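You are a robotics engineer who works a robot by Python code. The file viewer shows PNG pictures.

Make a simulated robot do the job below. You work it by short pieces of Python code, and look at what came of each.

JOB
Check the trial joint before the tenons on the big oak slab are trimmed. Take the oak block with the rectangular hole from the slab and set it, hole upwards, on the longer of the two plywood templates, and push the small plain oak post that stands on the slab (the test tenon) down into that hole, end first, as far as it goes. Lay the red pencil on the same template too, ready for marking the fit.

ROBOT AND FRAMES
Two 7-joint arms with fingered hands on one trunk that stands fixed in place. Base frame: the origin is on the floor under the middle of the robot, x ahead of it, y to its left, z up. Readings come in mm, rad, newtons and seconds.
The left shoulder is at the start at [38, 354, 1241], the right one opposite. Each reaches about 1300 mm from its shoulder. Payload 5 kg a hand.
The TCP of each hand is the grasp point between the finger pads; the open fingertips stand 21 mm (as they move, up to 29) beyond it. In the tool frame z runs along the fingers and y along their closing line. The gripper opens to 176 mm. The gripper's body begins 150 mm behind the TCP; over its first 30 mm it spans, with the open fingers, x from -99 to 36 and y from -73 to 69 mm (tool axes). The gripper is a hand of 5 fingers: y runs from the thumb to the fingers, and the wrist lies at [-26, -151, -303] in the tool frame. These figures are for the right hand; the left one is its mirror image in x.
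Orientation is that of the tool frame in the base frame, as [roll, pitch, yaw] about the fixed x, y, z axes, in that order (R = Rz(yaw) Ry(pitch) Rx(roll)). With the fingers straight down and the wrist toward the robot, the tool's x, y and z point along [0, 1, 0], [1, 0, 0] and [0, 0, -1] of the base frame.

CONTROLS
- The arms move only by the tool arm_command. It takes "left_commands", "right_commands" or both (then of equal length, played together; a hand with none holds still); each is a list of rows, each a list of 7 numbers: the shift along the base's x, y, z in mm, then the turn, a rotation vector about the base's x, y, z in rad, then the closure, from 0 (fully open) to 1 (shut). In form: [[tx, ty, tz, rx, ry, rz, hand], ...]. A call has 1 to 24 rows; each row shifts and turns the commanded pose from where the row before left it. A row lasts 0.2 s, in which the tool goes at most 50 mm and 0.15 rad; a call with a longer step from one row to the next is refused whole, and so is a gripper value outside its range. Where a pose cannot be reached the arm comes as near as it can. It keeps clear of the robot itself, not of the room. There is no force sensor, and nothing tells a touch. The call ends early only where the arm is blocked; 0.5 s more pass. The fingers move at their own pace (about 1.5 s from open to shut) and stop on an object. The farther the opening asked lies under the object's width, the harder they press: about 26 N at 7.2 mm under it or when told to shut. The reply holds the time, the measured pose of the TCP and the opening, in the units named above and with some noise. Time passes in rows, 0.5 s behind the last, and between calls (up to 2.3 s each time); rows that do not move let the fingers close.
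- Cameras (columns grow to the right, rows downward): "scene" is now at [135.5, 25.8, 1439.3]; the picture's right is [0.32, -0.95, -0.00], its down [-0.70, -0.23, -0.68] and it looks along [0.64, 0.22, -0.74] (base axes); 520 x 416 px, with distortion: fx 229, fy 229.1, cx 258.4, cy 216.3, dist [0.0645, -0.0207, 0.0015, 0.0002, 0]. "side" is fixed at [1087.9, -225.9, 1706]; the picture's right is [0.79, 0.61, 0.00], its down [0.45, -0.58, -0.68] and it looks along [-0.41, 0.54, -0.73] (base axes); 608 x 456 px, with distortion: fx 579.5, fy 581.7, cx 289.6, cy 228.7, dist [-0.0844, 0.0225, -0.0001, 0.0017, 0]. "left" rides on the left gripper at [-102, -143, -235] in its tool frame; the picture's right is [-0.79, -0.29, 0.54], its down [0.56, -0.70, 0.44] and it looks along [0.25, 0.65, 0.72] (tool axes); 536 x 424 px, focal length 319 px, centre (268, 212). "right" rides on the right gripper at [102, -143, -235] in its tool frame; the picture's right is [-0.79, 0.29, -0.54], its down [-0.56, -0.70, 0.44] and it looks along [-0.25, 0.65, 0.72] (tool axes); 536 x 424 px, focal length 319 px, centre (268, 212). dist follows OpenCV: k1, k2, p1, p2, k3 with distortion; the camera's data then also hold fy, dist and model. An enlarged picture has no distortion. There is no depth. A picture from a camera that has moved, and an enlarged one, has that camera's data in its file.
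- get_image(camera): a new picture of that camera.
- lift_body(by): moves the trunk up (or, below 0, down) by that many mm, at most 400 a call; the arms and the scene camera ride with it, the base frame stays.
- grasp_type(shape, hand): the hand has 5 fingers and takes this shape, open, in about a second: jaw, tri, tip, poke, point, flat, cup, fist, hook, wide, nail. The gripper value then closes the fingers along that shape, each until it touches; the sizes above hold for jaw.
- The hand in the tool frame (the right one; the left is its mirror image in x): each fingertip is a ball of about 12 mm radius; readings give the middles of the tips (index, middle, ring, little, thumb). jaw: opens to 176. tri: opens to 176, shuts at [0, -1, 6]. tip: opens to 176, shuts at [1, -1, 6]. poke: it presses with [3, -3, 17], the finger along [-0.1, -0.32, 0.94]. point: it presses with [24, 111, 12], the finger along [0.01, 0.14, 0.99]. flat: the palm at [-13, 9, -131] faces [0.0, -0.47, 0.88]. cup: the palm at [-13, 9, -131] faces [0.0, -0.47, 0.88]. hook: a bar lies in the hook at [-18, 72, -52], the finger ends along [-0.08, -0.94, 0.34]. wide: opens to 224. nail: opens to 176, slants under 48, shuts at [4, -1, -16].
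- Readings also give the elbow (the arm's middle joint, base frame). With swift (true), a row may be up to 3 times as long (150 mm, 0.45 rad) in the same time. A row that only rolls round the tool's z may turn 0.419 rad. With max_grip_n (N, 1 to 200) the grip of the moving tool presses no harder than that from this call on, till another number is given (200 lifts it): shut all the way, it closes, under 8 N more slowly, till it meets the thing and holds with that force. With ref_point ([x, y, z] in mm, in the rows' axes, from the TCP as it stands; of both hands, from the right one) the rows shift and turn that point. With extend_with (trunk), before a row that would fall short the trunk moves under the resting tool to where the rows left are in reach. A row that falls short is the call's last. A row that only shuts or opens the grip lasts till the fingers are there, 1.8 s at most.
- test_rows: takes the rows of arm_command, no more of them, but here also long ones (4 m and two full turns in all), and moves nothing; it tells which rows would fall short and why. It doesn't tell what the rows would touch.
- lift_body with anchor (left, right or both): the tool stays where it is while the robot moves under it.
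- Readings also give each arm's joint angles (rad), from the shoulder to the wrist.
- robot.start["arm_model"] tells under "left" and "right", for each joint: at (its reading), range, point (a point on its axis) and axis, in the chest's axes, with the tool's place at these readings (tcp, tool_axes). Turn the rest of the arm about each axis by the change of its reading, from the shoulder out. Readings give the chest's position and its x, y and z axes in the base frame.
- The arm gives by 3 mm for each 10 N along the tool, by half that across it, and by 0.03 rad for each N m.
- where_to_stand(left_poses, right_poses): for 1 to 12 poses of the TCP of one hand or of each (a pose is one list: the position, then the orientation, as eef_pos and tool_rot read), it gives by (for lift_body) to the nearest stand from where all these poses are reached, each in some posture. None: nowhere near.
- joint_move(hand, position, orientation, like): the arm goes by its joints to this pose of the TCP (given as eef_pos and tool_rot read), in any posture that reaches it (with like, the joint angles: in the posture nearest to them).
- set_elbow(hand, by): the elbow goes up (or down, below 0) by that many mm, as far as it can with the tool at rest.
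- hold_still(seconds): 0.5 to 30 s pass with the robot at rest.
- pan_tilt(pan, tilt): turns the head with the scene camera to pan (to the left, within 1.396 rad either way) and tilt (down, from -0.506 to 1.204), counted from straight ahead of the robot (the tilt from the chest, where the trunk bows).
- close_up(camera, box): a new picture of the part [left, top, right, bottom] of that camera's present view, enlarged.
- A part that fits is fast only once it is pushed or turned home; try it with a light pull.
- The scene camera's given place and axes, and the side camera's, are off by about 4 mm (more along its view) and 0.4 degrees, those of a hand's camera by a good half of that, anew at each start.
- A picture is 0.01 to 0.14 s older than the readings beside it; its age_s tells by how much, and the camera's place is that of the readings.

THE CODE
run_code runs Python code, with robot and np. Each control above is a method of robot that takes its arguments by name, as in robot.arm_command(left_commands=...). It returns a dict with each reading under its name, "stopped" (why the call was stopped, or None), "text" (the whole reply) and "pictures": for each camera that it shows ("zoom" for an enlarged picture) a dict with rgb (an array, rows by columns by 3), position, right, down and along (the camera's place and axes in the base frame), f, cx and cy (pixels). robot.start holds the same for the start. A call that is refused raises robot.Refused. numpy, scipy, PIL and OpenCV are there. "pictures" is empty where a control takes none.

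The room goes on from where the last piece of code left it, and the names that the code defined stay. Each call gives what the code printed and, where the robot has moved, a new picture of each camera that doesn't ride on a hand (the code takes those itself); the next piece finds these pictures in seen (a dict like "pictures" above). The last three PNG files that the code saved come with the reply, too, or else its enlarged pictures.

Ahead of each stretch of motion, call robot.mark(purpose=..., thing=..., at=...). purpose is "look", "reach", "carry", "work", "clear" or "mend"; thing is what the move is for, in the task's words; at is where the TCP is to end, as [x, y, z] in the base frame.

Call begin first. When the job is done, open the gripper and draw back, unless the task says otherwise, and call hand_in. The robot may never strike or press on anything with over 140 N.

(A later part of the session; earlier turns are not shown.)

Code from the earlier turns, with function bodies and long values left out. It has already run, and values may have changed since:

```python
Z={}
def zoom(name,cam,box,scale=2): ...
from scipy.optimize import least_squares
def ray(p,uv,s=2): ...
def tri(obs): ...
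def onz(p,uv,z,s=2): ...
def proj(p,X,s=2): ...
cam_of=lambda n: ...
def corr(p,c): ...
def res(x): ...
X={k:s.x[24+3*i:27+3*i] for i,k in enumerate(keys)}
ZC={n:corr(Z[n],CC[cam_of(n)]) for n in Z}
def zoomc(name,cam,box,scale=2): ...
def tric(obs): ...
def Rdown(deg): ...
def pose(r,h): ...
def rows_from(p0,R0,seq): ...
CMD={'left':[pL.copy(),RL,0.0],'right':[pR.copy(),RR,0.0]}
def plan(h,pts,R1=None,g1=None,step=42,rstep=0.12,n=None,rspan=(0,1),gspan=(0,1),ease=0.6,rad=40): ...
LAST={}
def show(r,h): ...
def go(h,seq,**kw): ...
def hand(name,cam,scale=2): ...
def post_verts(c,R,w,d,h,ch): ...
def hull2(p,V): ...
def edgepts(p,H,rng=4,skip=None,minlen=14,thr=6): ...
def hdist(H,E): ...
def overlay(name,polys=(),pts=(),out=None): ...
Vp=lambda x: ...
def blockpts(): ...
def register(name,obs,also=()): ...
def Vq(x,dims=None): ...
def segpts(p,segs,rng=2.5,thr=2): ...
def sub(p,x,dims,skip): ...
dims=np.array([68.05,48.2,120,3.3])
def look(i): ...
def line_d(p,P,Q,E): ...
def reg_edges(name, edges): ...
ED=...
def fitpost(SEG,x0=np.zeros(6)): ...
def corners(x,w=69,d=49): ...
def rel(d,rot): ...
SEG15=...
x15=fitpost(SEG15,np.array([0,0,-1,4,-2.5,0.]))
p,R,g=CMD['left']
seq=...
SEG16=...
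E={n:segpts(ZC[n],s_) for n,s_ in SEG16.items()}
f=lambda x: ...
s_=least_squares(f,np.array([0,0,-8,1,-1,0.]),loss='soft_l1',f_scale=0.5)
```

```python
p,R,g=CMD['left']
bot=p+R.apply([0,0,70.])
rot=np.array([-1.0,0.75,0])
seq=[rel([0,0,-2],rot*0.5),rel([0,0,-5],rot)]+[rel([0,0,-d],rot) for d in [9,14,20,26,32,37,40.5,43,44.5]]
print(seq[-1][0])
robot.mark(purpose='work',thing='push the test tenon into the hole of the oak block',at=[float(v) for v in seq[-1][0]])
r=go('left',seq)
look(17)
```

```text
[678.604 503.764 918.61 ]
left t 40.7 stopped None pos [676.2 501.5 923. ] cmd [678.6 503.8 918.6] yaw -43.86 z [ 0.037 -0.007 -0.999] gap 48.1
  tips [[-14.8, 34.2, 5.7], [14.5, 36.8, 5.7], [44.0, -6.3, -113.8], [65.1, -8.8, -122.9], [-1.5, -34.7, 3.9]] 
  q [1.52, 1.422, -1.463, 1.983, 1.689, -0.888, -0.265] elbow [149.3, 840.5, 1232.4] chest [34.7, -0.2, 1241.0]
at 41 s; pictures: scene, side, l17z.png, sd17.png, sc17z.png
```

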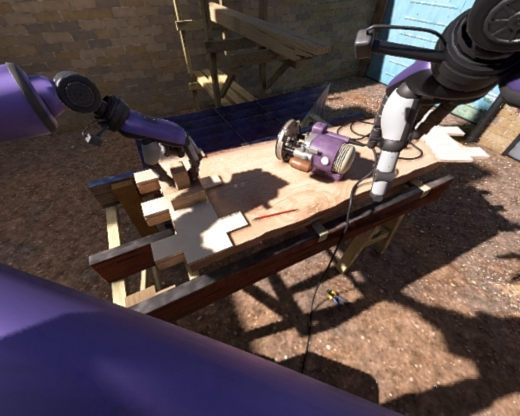

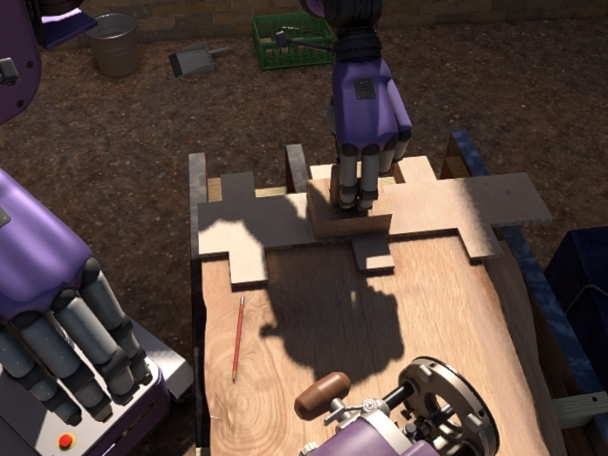

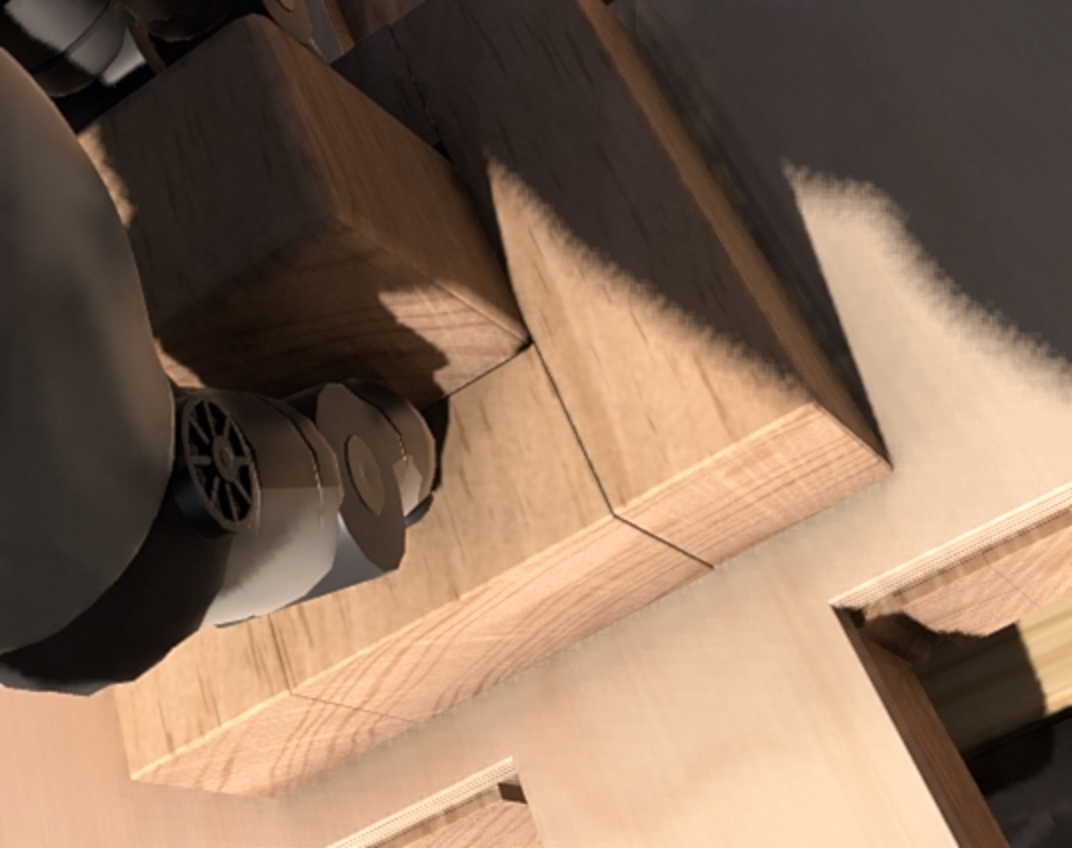

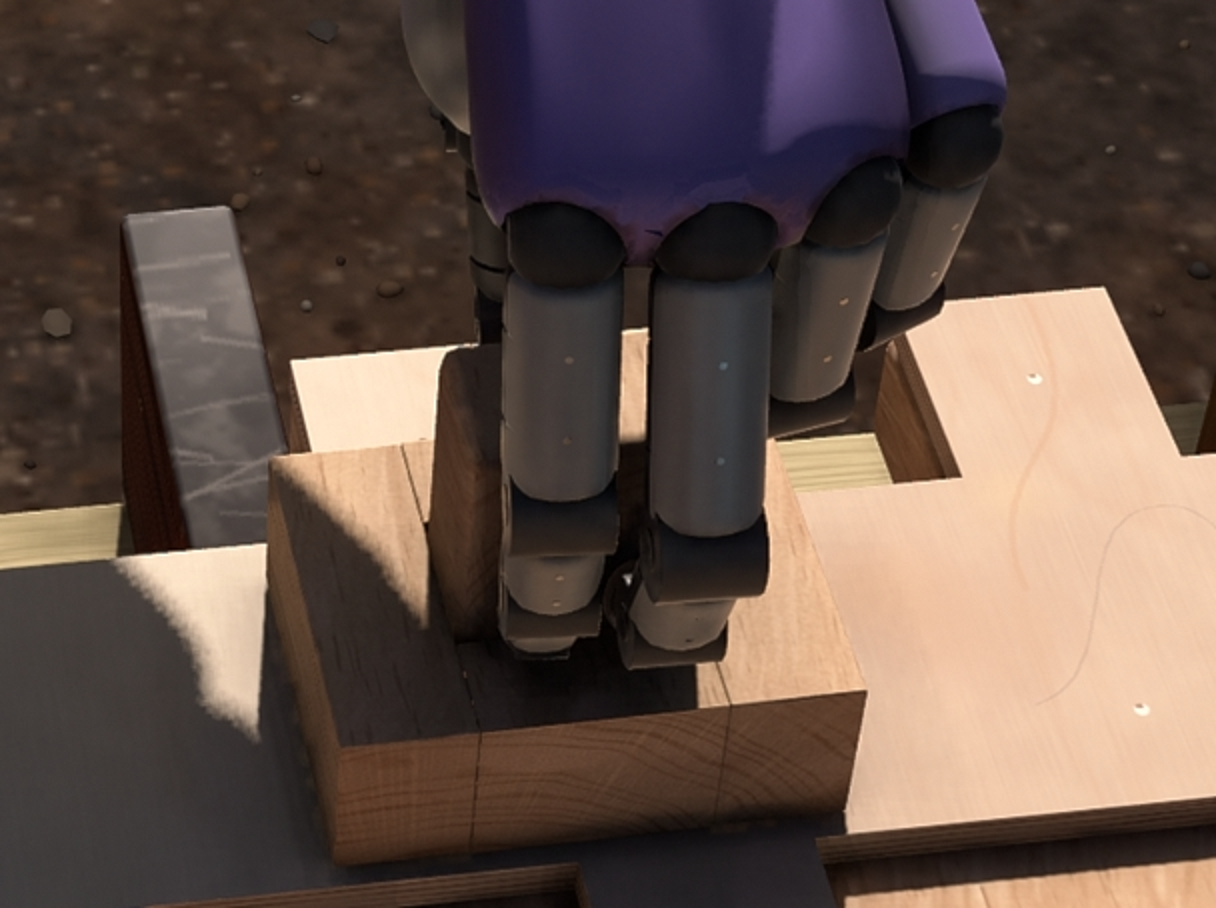

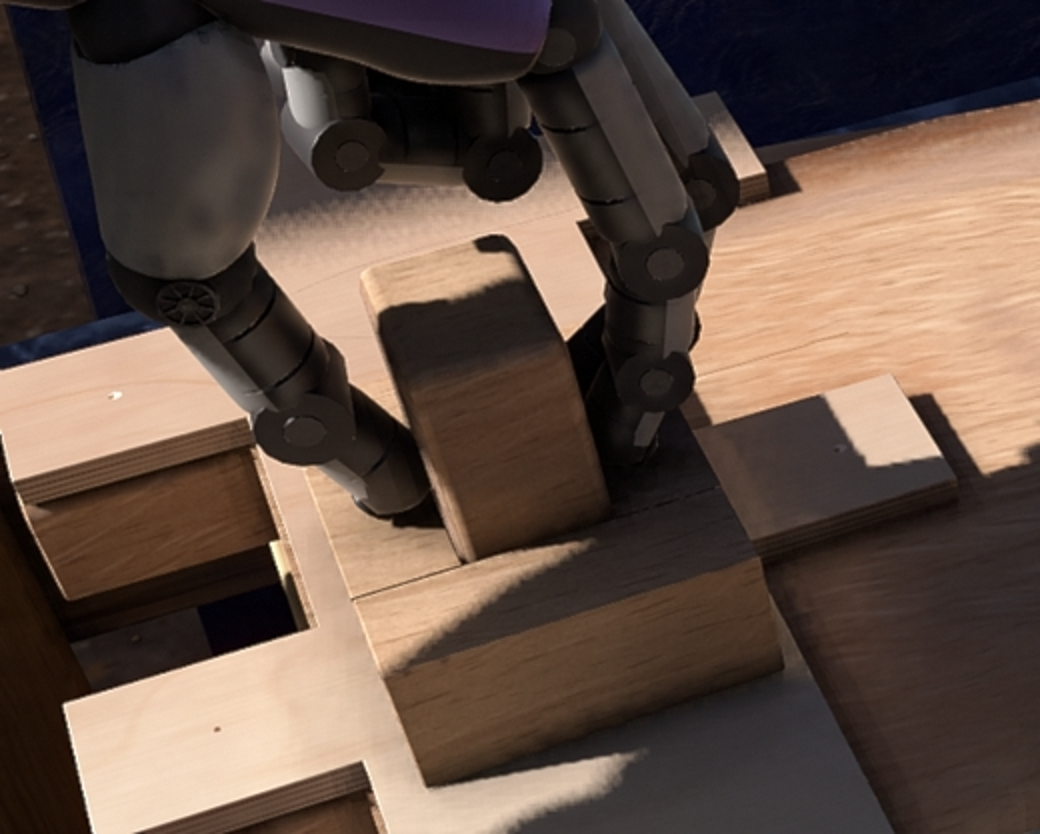

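```python
robot.mark(purpose='clear',thing='test tenon seated in the oak block',at=[660,580,1080])
p,R,g=CMD['left']
q=p+[0,0,3]
seq0=[(q,R,g),(q,R,0.6)]
CM=CMD['left']; CMD['left']=[q,R,0.6]
seq=plan('left',[(q[0],q[1],1040),(660,580,1080)],R1=Rdown(-30),g1=0.0,rspan=(0.5,1),gspan=(0.0,1.0),rad=35,step=32)
CMD['left']=CM
print(len(seq)); print(robot.test_rows(left_commands=rows_from(p,R,seq0+seq))['text'])
r=go('left',seq0+seq)
zoomc('sd18','side',[285,130,425,245]); zoomc('sc18z','scene',[140,140,225,215]); zoomc('sd18p','side',[185,280,305,395])
```

```text
8
every row is in reach
left fingertips at the last pose, as now bent (base frame): [[680.0, 550.0, 1075.0], [696.0, 575.0, 1075.0], [673.0, 622.0, 1195.0], [682.0, 641.0, 1205.0], [627.0, 597.0, 1077.0]]
left t 44.0 stopped None pos [ 657.8  579.4 1081.2] cmd [ 660.  580. 1080.] yaw -29.89 z [ 0.002 -0.01  -1.   ] gap 166.0
  tips [[-15.2, 94.6, 7.0], [14.7, 99.8, 6.6], [44.3, -12.3, -97.7], [62.5, -13.8, -108.4], [-1.0, -99.4, 4.8]] 
  q [1.714, 1.492, -1.326, 1.95, 1.728, -1.197, -0.049] elbow [110.8, 850.1, 1257.7] chest [34.9, 0.1, 1240.4]
at 47 s; pictures: scene, side, sd18.png, sc18z.png, sd18p.png
```

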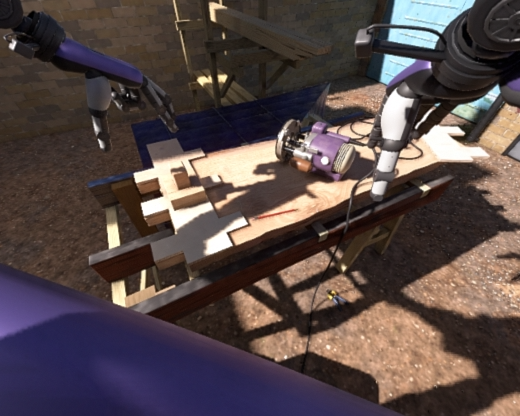

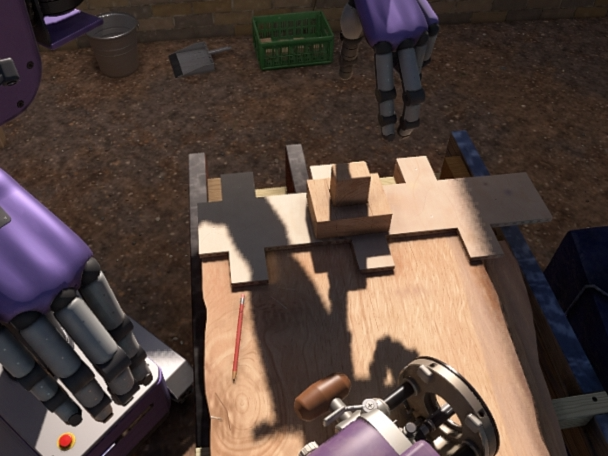

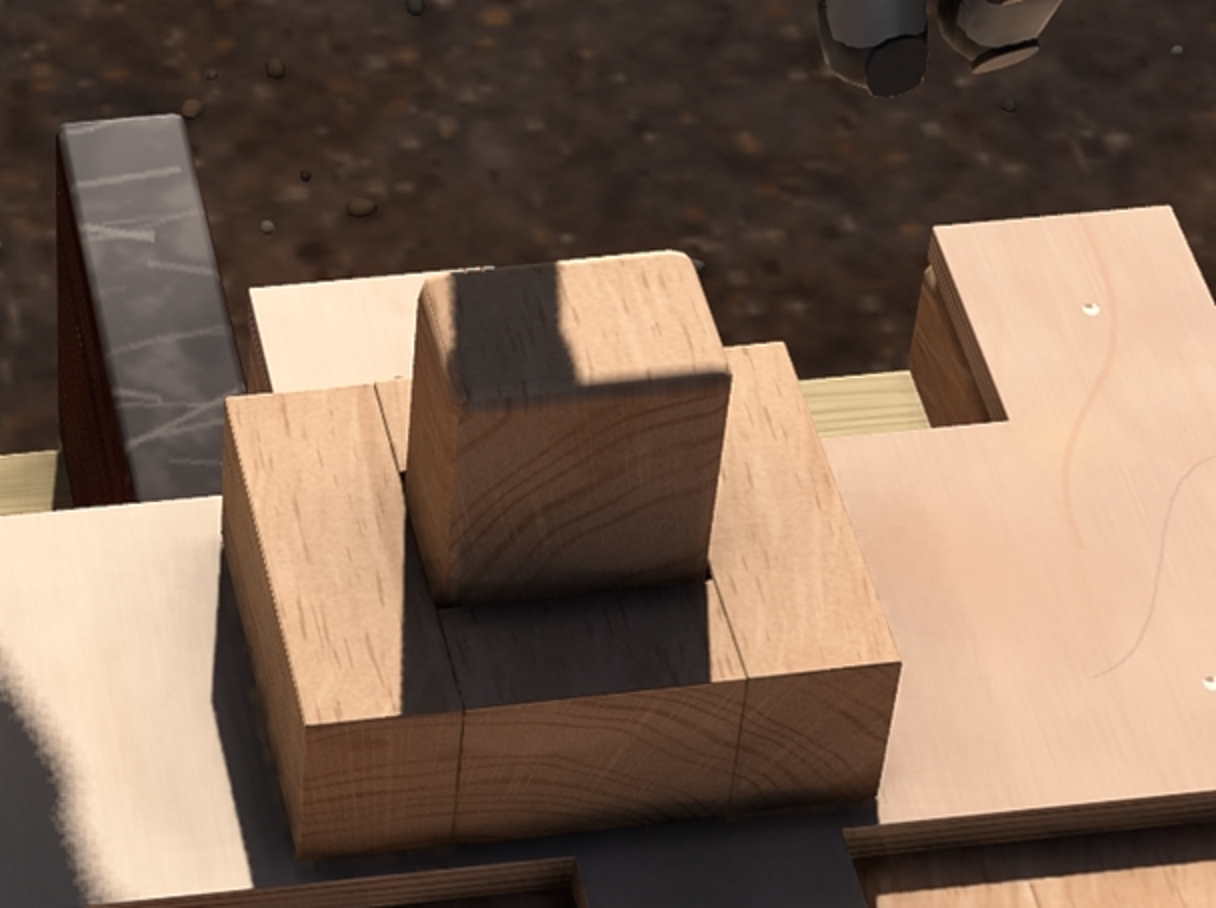

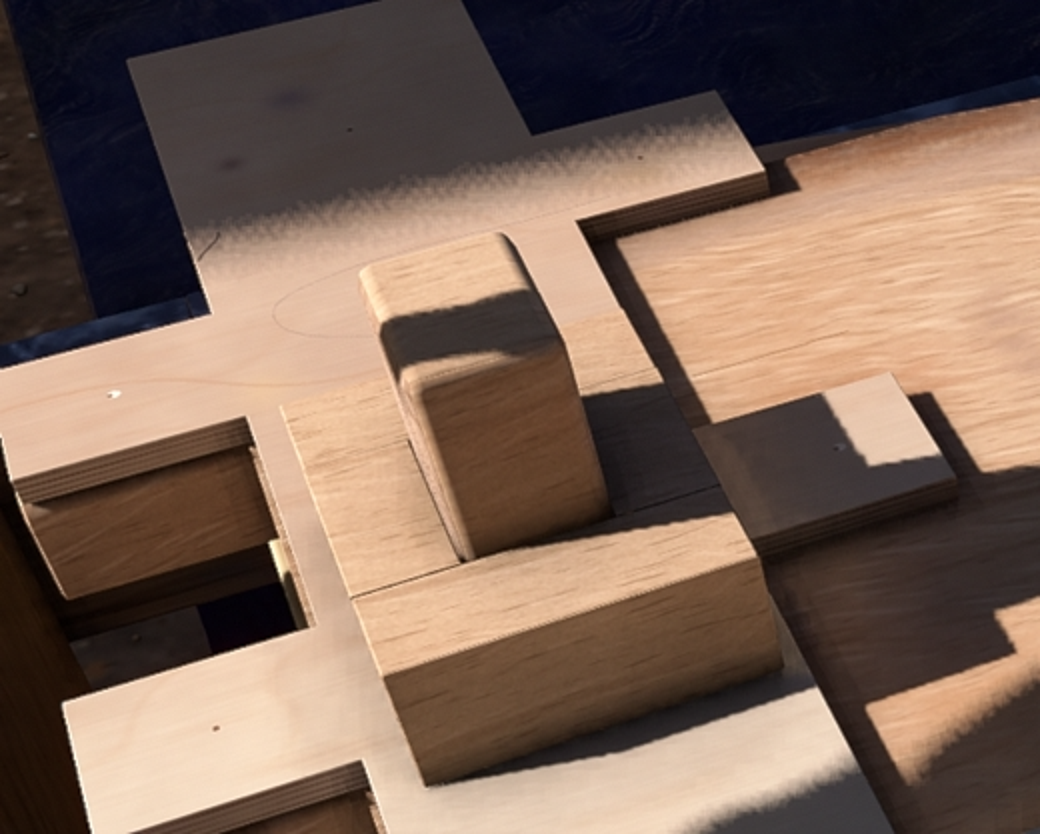

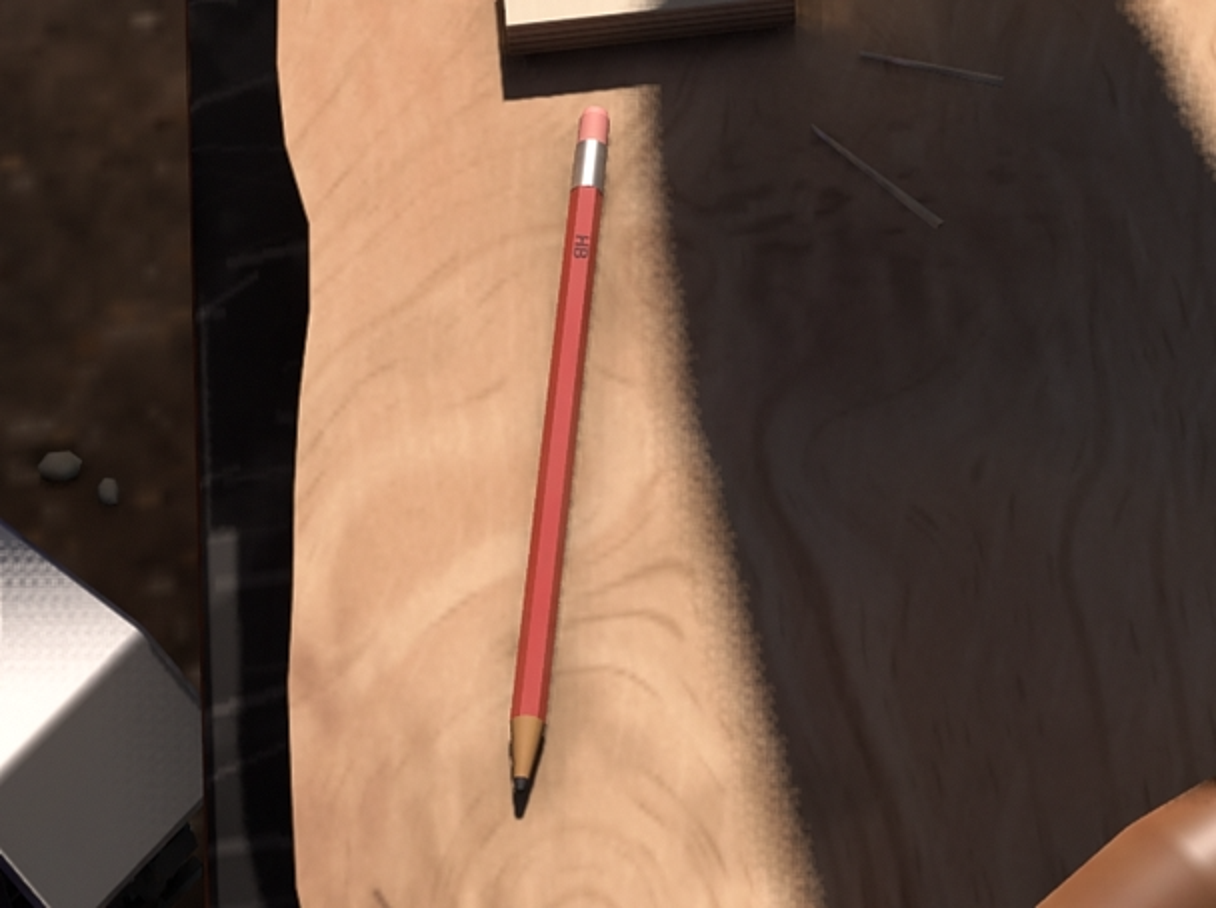

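```python
pen_a=onz(ZC['sd18p'],(595,110),845); pen_b=onz(ZC['sd18p'],(520,796),845)
print('pencil',pen_a,pen_b,np.linalg.norm(pen_a-pen_b),(pen_a+pen_b)/2,np.degrees(np.arctan2(*(pen_b-pen_a)[1::-1])))
print('dia',np.linalg.norm(onz(ZC['sd18p'],(540,450),845)-onz(ZC['sd18p'],(574,453),845)))
Bn={k:onz(ZC['sd18'],uv,901) for k,uv in dict(A=(225,397),B=(303,725),C=(901,661),D=(783,342)).items()}
print('block',Bn,np.mean(list(Bn.values()),0))
register('sd18',dict(A=(225,397),B=(303,725),C=(901,661),D=(783,342),sa=(374,383),sb=(464,709),sc=(747,678),c=(712,578),a=(401,472),b=(437,607)))
register('sc18z',dict(A=(384,677),B=(758,557),D=(281,405),a=(461,564),b=(616,517),sa=(352,598),A0=(425,787),B0=(784,670)))
SEG18={'sd18':[((417,310),(407,455)),((565,261),(665,251)),((693,268),(722,350)),((729,390),(710,555))],
'sc18z':[((376,263),(485,234)),((362,295),(388,365)),((515,248),(555,325)),((570,365),(606,495))]}
E={n:segpts(ZC[n],s_) for n,s_ in SEG18.items()}
f=lambda x: np.r_[np.concatenate([hdist(hull2(ZC[n],Vq(x,dims)),E[n]) for n in E]),x[:2]/0.15,x[5]/0.2]
s_=least_squares(f,np.array([0,0,-48,0,0,0.]),loss='soft_l1',f_scale=0.5); print('post in hole',s_.x.round(2),np.median(abs(s_.fun)).round(2))
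pc=(pen_a+pen_b)/2
seq=[((pc[0],pc[1],930),Rdown(36),0.88),((pc[0],pc[1],830),Rdown(36),0.88),((pc[0],pc[1],900),Rdown(36),1),((520,349,900),Rdown(45),1),((520,349,840),Rdown(45),1)]
print(robot.test_rows(right_commands=rows_from(*CMD['right'][:2],seq))['text'])
print(pose(LAST['r'],'right')[0],CMD['right'][0])
```

```text
pencil [633.018 218.439 845.   ] [735.597  75.354 845.   ] 176.0563159054655 [684.308 146.897 845.   ] -54.36321138934455
dia 7.592523804101265
block {'A': array([578.958, 487.688, 901.   ]), 'B': array([663.638, 404.829, 901.   ]), 'C': array([767.683, 511.596, 901.   ]), 'D': array([682.917, 593.915, 901.   ])} [673.299 499.507 901.   ]
sd18 [-3.02   2.891 -2.351 -0.     0.004 -0.007] {'A': [1.7, 0.9], 'B': [1.7, -0.9], 'C': [-0.6, -0.9], 'D': [0.9, -0.3], 'sa': [1.2, -0.1], 'sb': [-0.5, -1.9], 'sc': [-2.7, -1.1], 'c': [0.3, 2.4], 'a': [-1.7, -0.6], 'b': [-0.1, 2.5]}
sc18z [ 0.418  5.389 -1.526  0.004  0.004 -0.001] {'A': [-3.1, -0.5], 'B': [-1.4, 0.4], 'D': [2.4, 0.2], 'a': [0.3, 1.6], 'b': [1.4, 0.7], 'sa': [1.0, 0.9], 'A0': [-0.1, -0.9], 'B0': [-0.9, -2.6]}
post in hole [  0.01  -0.04 -49.47   0.37   0.08   0.69] 0.3
every row is in reach
right fingertips at the last pose, as now bent (base frame): [[581.0, 427.0, 834.0], [603.0, 406.0, 833.0], [624.0, 386.0, 840.0], [640.0, 365.0, 872.0], [447.0, 277.0, 836.0]]
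[ 655.2  -88.7 1119.7] [ 657.5  -87.9 1120.8]
at 49 s; pictures: scene, side
```

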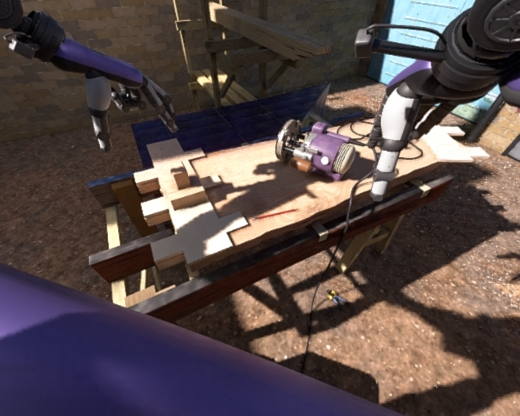

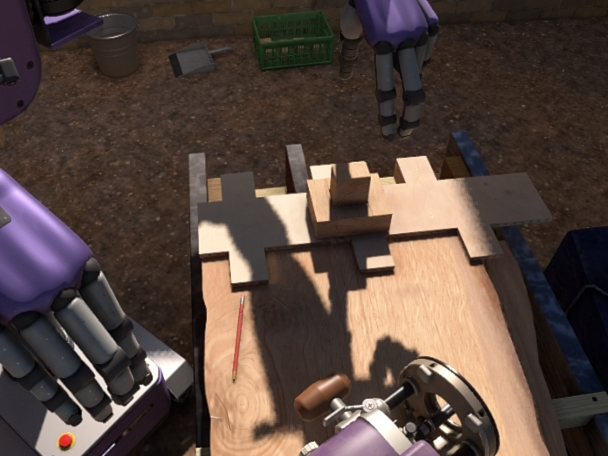

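```python
Rn=Rdown(35.6)
tgt=pc+np.array([3,0,0])-Rn.apply([4,-1,0])+np.array([-0.582,0.813,0])*2
print(tgt)
robot.mark(purpose='reach',thing='red pencil',at=[float(tgt[0]),float(tgt[1]),830.])
r=robot.grasp_type(shape='nail',hand='right'); show(r,'right')
seq=plan('right',[(tgt[0]-2,tgt[1]-12,960),(tgt[0],tgt[1],868)],R1=Rn,g1=0.89,rspan=(0,0.8),gspan=(0,0.75),rad=70,step=38)
print(len(seq))
r=go('right',seq)
hand('r19','right'); zoomc('sd19','side',[180,270,320,390]); zoomc('sc19','scene',[235,170,320,238])
```

```text
[689.285 145.852 845.   ]
right t 51.1 stopped None pos [ 655.5  -89.2 1120. ] cmd [ 657.5  -87.9 1120.8] yaw -0.05 z [-0.001 -0.004 -1.   ] gap 168.4
  tips [[0.0, 99.4, 4.6], [-14.8, -6.9, -74.5], [-45.1, -12.7, -93.3], [-64.2, -16.0, -99.8], [-0.2, -100.3, 3.5]] 
  q [1.532, 0.398, -1.019, 2.1, 1.004, -2.042, 1.361] elbow [508.3, -519.0, 1206.4] chest [34.7, -0.0, 1240.4]
13
right t 55.1 stopped None pos [688.9 145.  867.7] cmd [689.3 145.9 868. ] yaw 35.48 z [ 0.001  0.002 -1.   ] gap 20.0
  tips [[4.1, 22.9, -14.4], [-14.8, -5.6, -83.1], [-44.1, -11.4, -96.7], [-64.2, -15.3, -107.6], [3.2, -23.1, -16.9]] 
  q [1.4, 0.206, -1.438, 1.792, 0.819, -1.316, 0.97] elbow [520.9, -421.4, 1127.7] chest [35.1, 0.0, 1240.5]
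at 58 s; pictures: scene, side, r19.png, sd19.png, sc19.png
```

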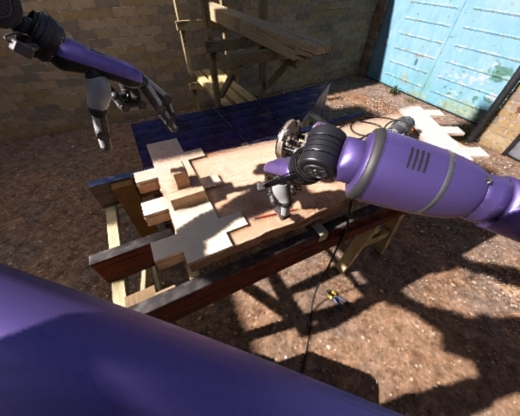

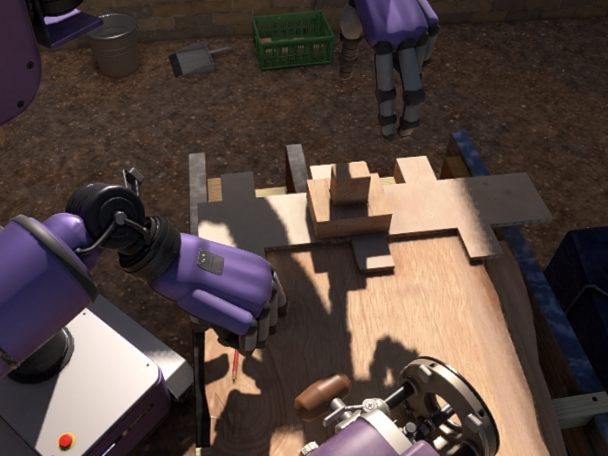

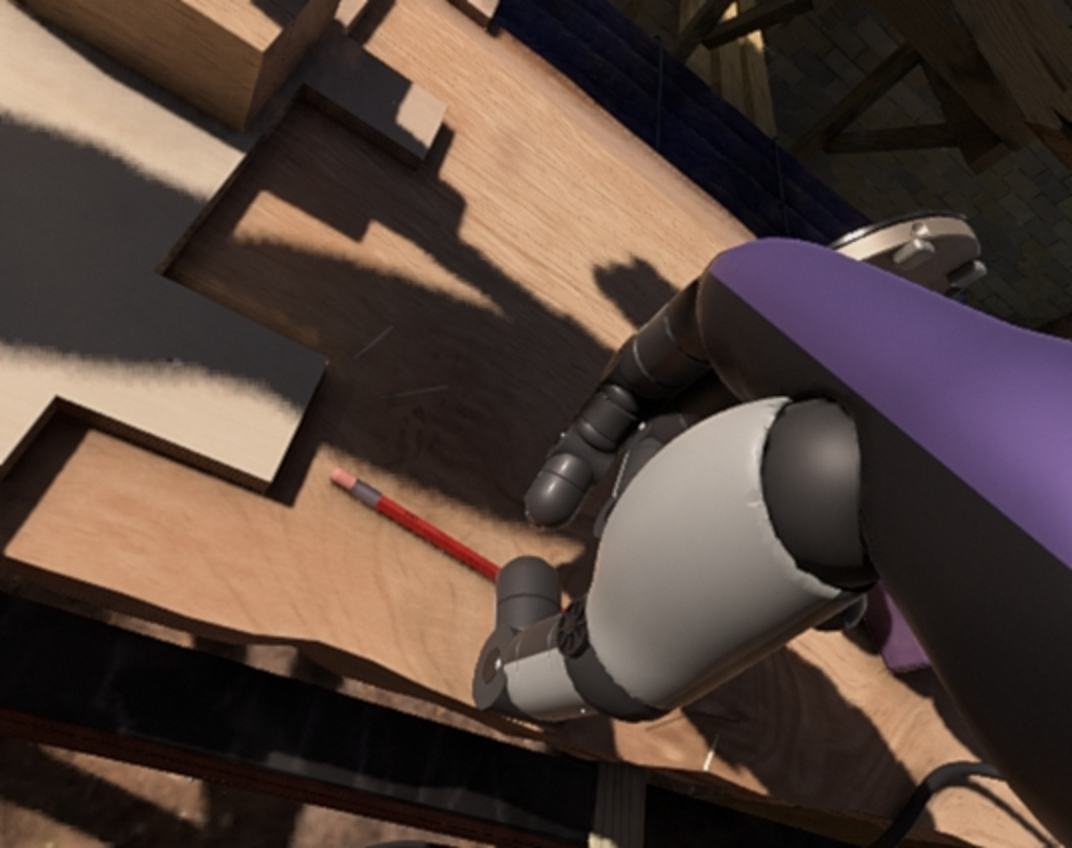

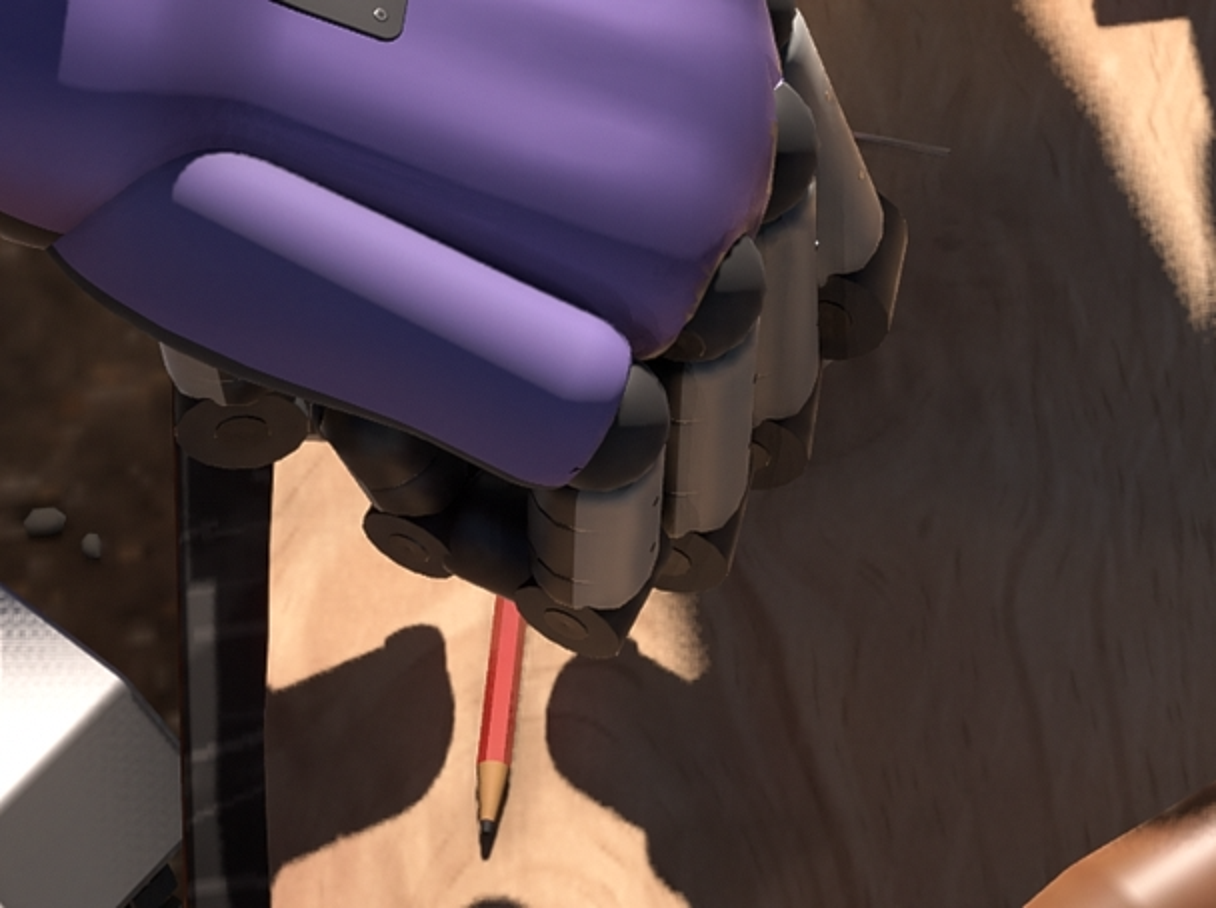

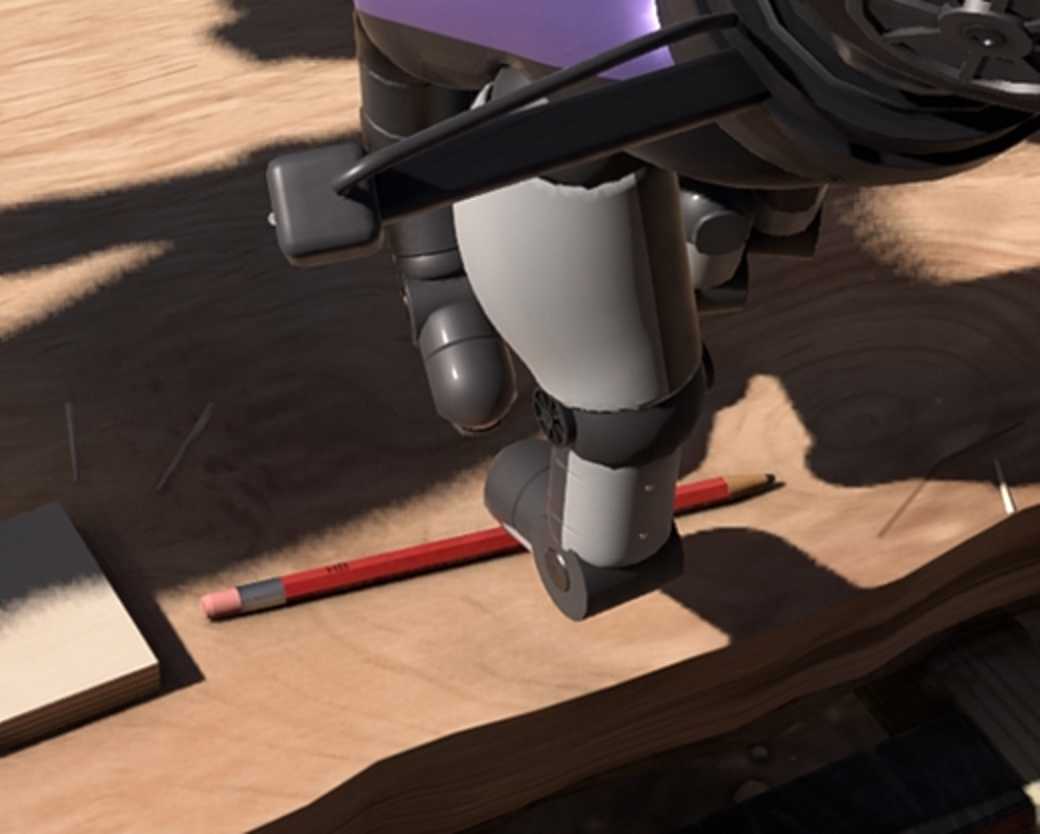

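```python
p_,R_=pose(LAST['r'],'right'); tp=np.array(LAST['r']['right_fingertips']); tips=p_+R_.apply(tp)
zoomc('r19z','right',[150,200,330,342]); pz=ZC['r19z']
circ=lambda p,t,rad: proj(p,t+rad*np.array([np.cos(a)*p['right']+np.sin(a)*p['down'] for a in np.linspace(0,6.28,30)]),1)
overlay('r19z',[circ(pz,tips[0],12),circ(pz,tips[4],12),proj(pz,np.array([pen_a,pen_b]),1)])
overlay('sc19',[circ(ZC['sc19'],tips[0],12),circ(ZC['sc19'],tips[4],12),proj(ZC['sc19'],np.array([pen_a,pen_b]),1)])
for uv in [(333,474),(383,505),(495,572)]:
    q=onz(ZC['r19'],uv,845); print(q.round(1),R_.inv().apply(q-p_).round(1))
for k,uv in dict(t4=(270,483),t5=(327,359),t6=(158,272),t3=(55,396)).items(): print(k,(onz(ZC['r19'],uv,851.4)-X[k]).round(1))
zoomc('sc19f','scene',[380,85,500,181])
```

```text
[635.1 218.2 845. ] [90.8 -1.3 22.8]
[650.  197.2 845. ] [65.1 -1.4 22.8]
[686.5 147.3 845. ] [ 3.2 -0.7 22.7]
t4 [ 2.3  0.4 -0.1]
t5 [2.  1.5 0.1]
t6 [3.6 0.2 0.1]
t3 [ 2.7  0.9 -0.2]
at 62 s; pictures: r19z_o.png, sc19_o.png, sc19f.png
```

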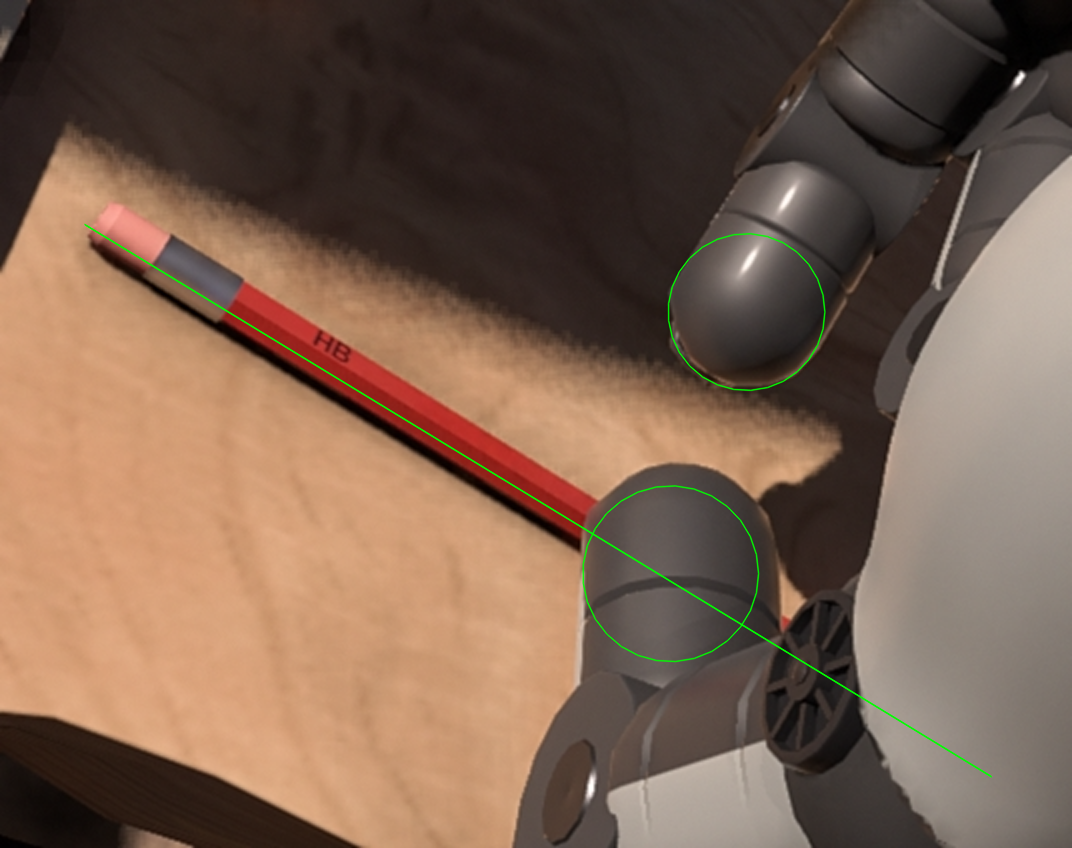

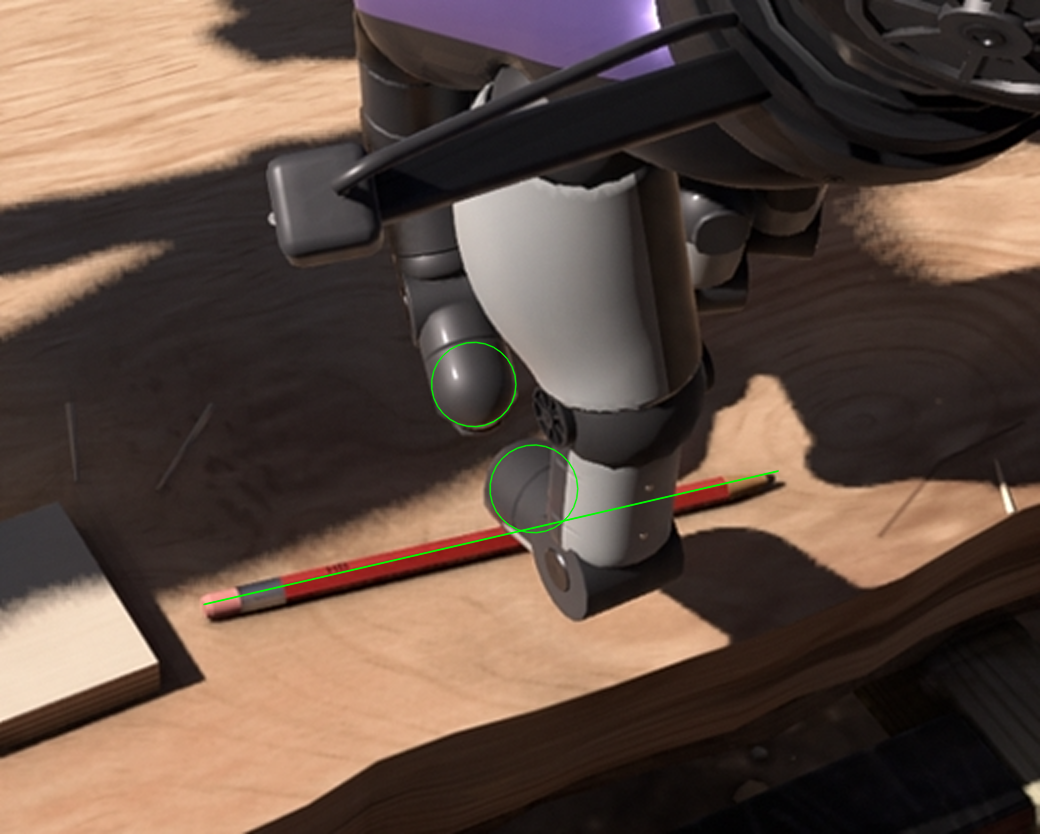

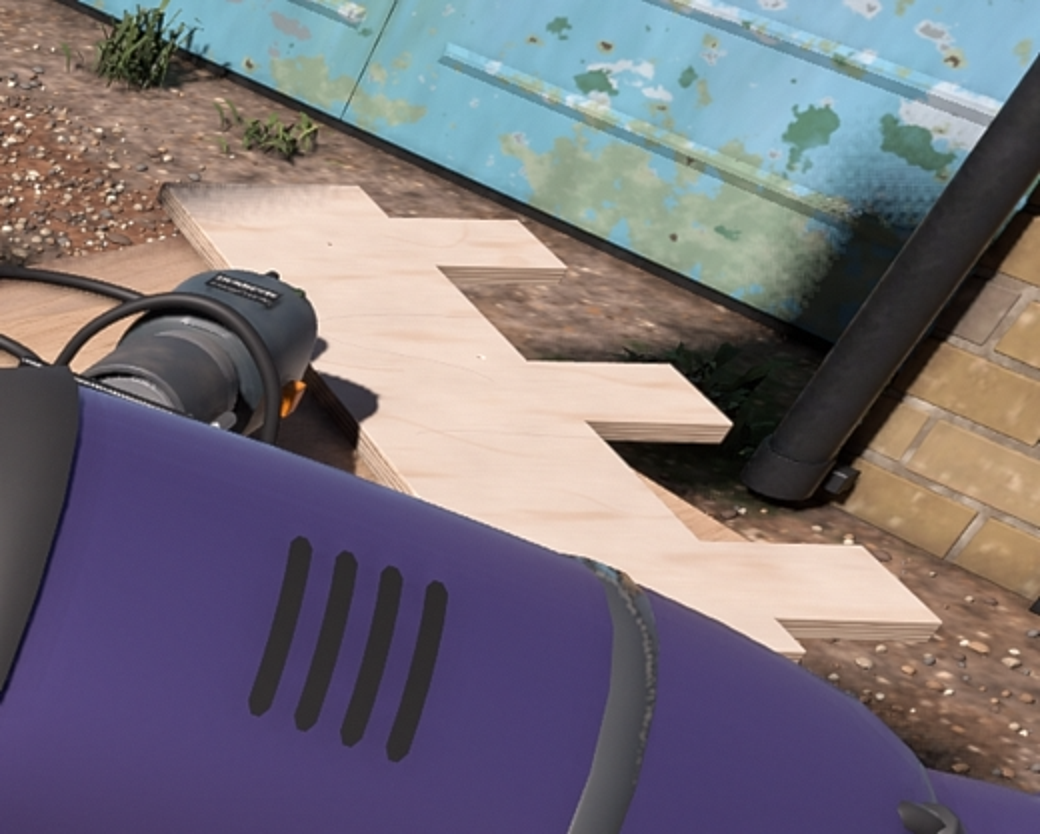

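```python
print('far template',np.linalg.norm(onz(ZC['sc19f'],(360,186),851.4)-onz(ZC['sc19f'],(806,652),851.4)))
p,R,g=CMD['right']; q=p+R.apply([0,-0.3,0])
seq=[(np.array([q[0],q[1],z]),R,g) for z in [860,850,843,839,837]]
r=go('right',seq)
for i in range(2):
    if r['right_eef_pos'][2]-CMD['right'][0][2]>1.0: break
    r=go('right',[(CMD['right'][0]+[0,0,-2],R,g)])
zoomc('r20a','right',[190,220,330,330])
r=go('right',[(CMD['right'][0],R,1.0)],max_grip_n=5)
zoomc('r20b','right',[190,220,330,330]); zoomc('sc20','scene',[245,185,310,237])
```

```text
far template 546.1954873375618
right t 64.8 stopped None pos [689.  145.6 837.1] cmd [689.  145.7 837. ] yaw 35.48 z [-0.     0.001 -1.   ] gap 19.9
  tips [[4.1, 22.9, -14.4], [-14.8, -5.6, -83.1], [-44.1, -11.4, -96.7], [-64.2, -15.3, -107.6], [3.2, -23.1, -16.9]] 
  q [1.374, 0.209, -1.468, 1.78, 0.784, -1.283, 0.979] elbow [518.1, -422.0, 1110.0] chest [35.0, -0.1, 1240.4]
right t 65.8 stopped None pos [687.3 145.6 836.2] cmd [689.  145.7 835. ] yaw 35.48 z [ 0.002  0.003 -1.   ] gap 20.2
  tips [[4.7, 23.7, -15.9], [-14.8, -5.6, -83.1], [-44.1, -11.4, -96.7], [-64.2, -15.3, -107.6], [3.2, -23.1, -16.9]] 
  q [1.37, 0.209, -1.468, 1.784, 0.778, -1.281, 0.981] elbow [516.2, -423.6, 1111.9] chest [35.0, 0.0, 1240.4]
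right t 68.6 stopped None pos [687.4 145.3 835.8] cmd [689.  145.7 835. ] yaw 35.48 z [ 0.001  0.002 -1.   ] gap 0.3
  tips [[6.1, 10.7, -14.8], [-15.6, -6.4, -85.1], [-42.9, -12.2, -98.9], [-63.5, -13.8, -110.8], [2.4, -13.5, -17.0]] 
  q [1.37, 0.209, -1.468, 1.782, 0.78, -1.283, 0.981] elbow [516.2, -423.6, 1111.9] chest [35.1, 0.0, 1240.3]
at 70 s; pictures: scene, side, r20a.png, r20b.png, sc20.png
```

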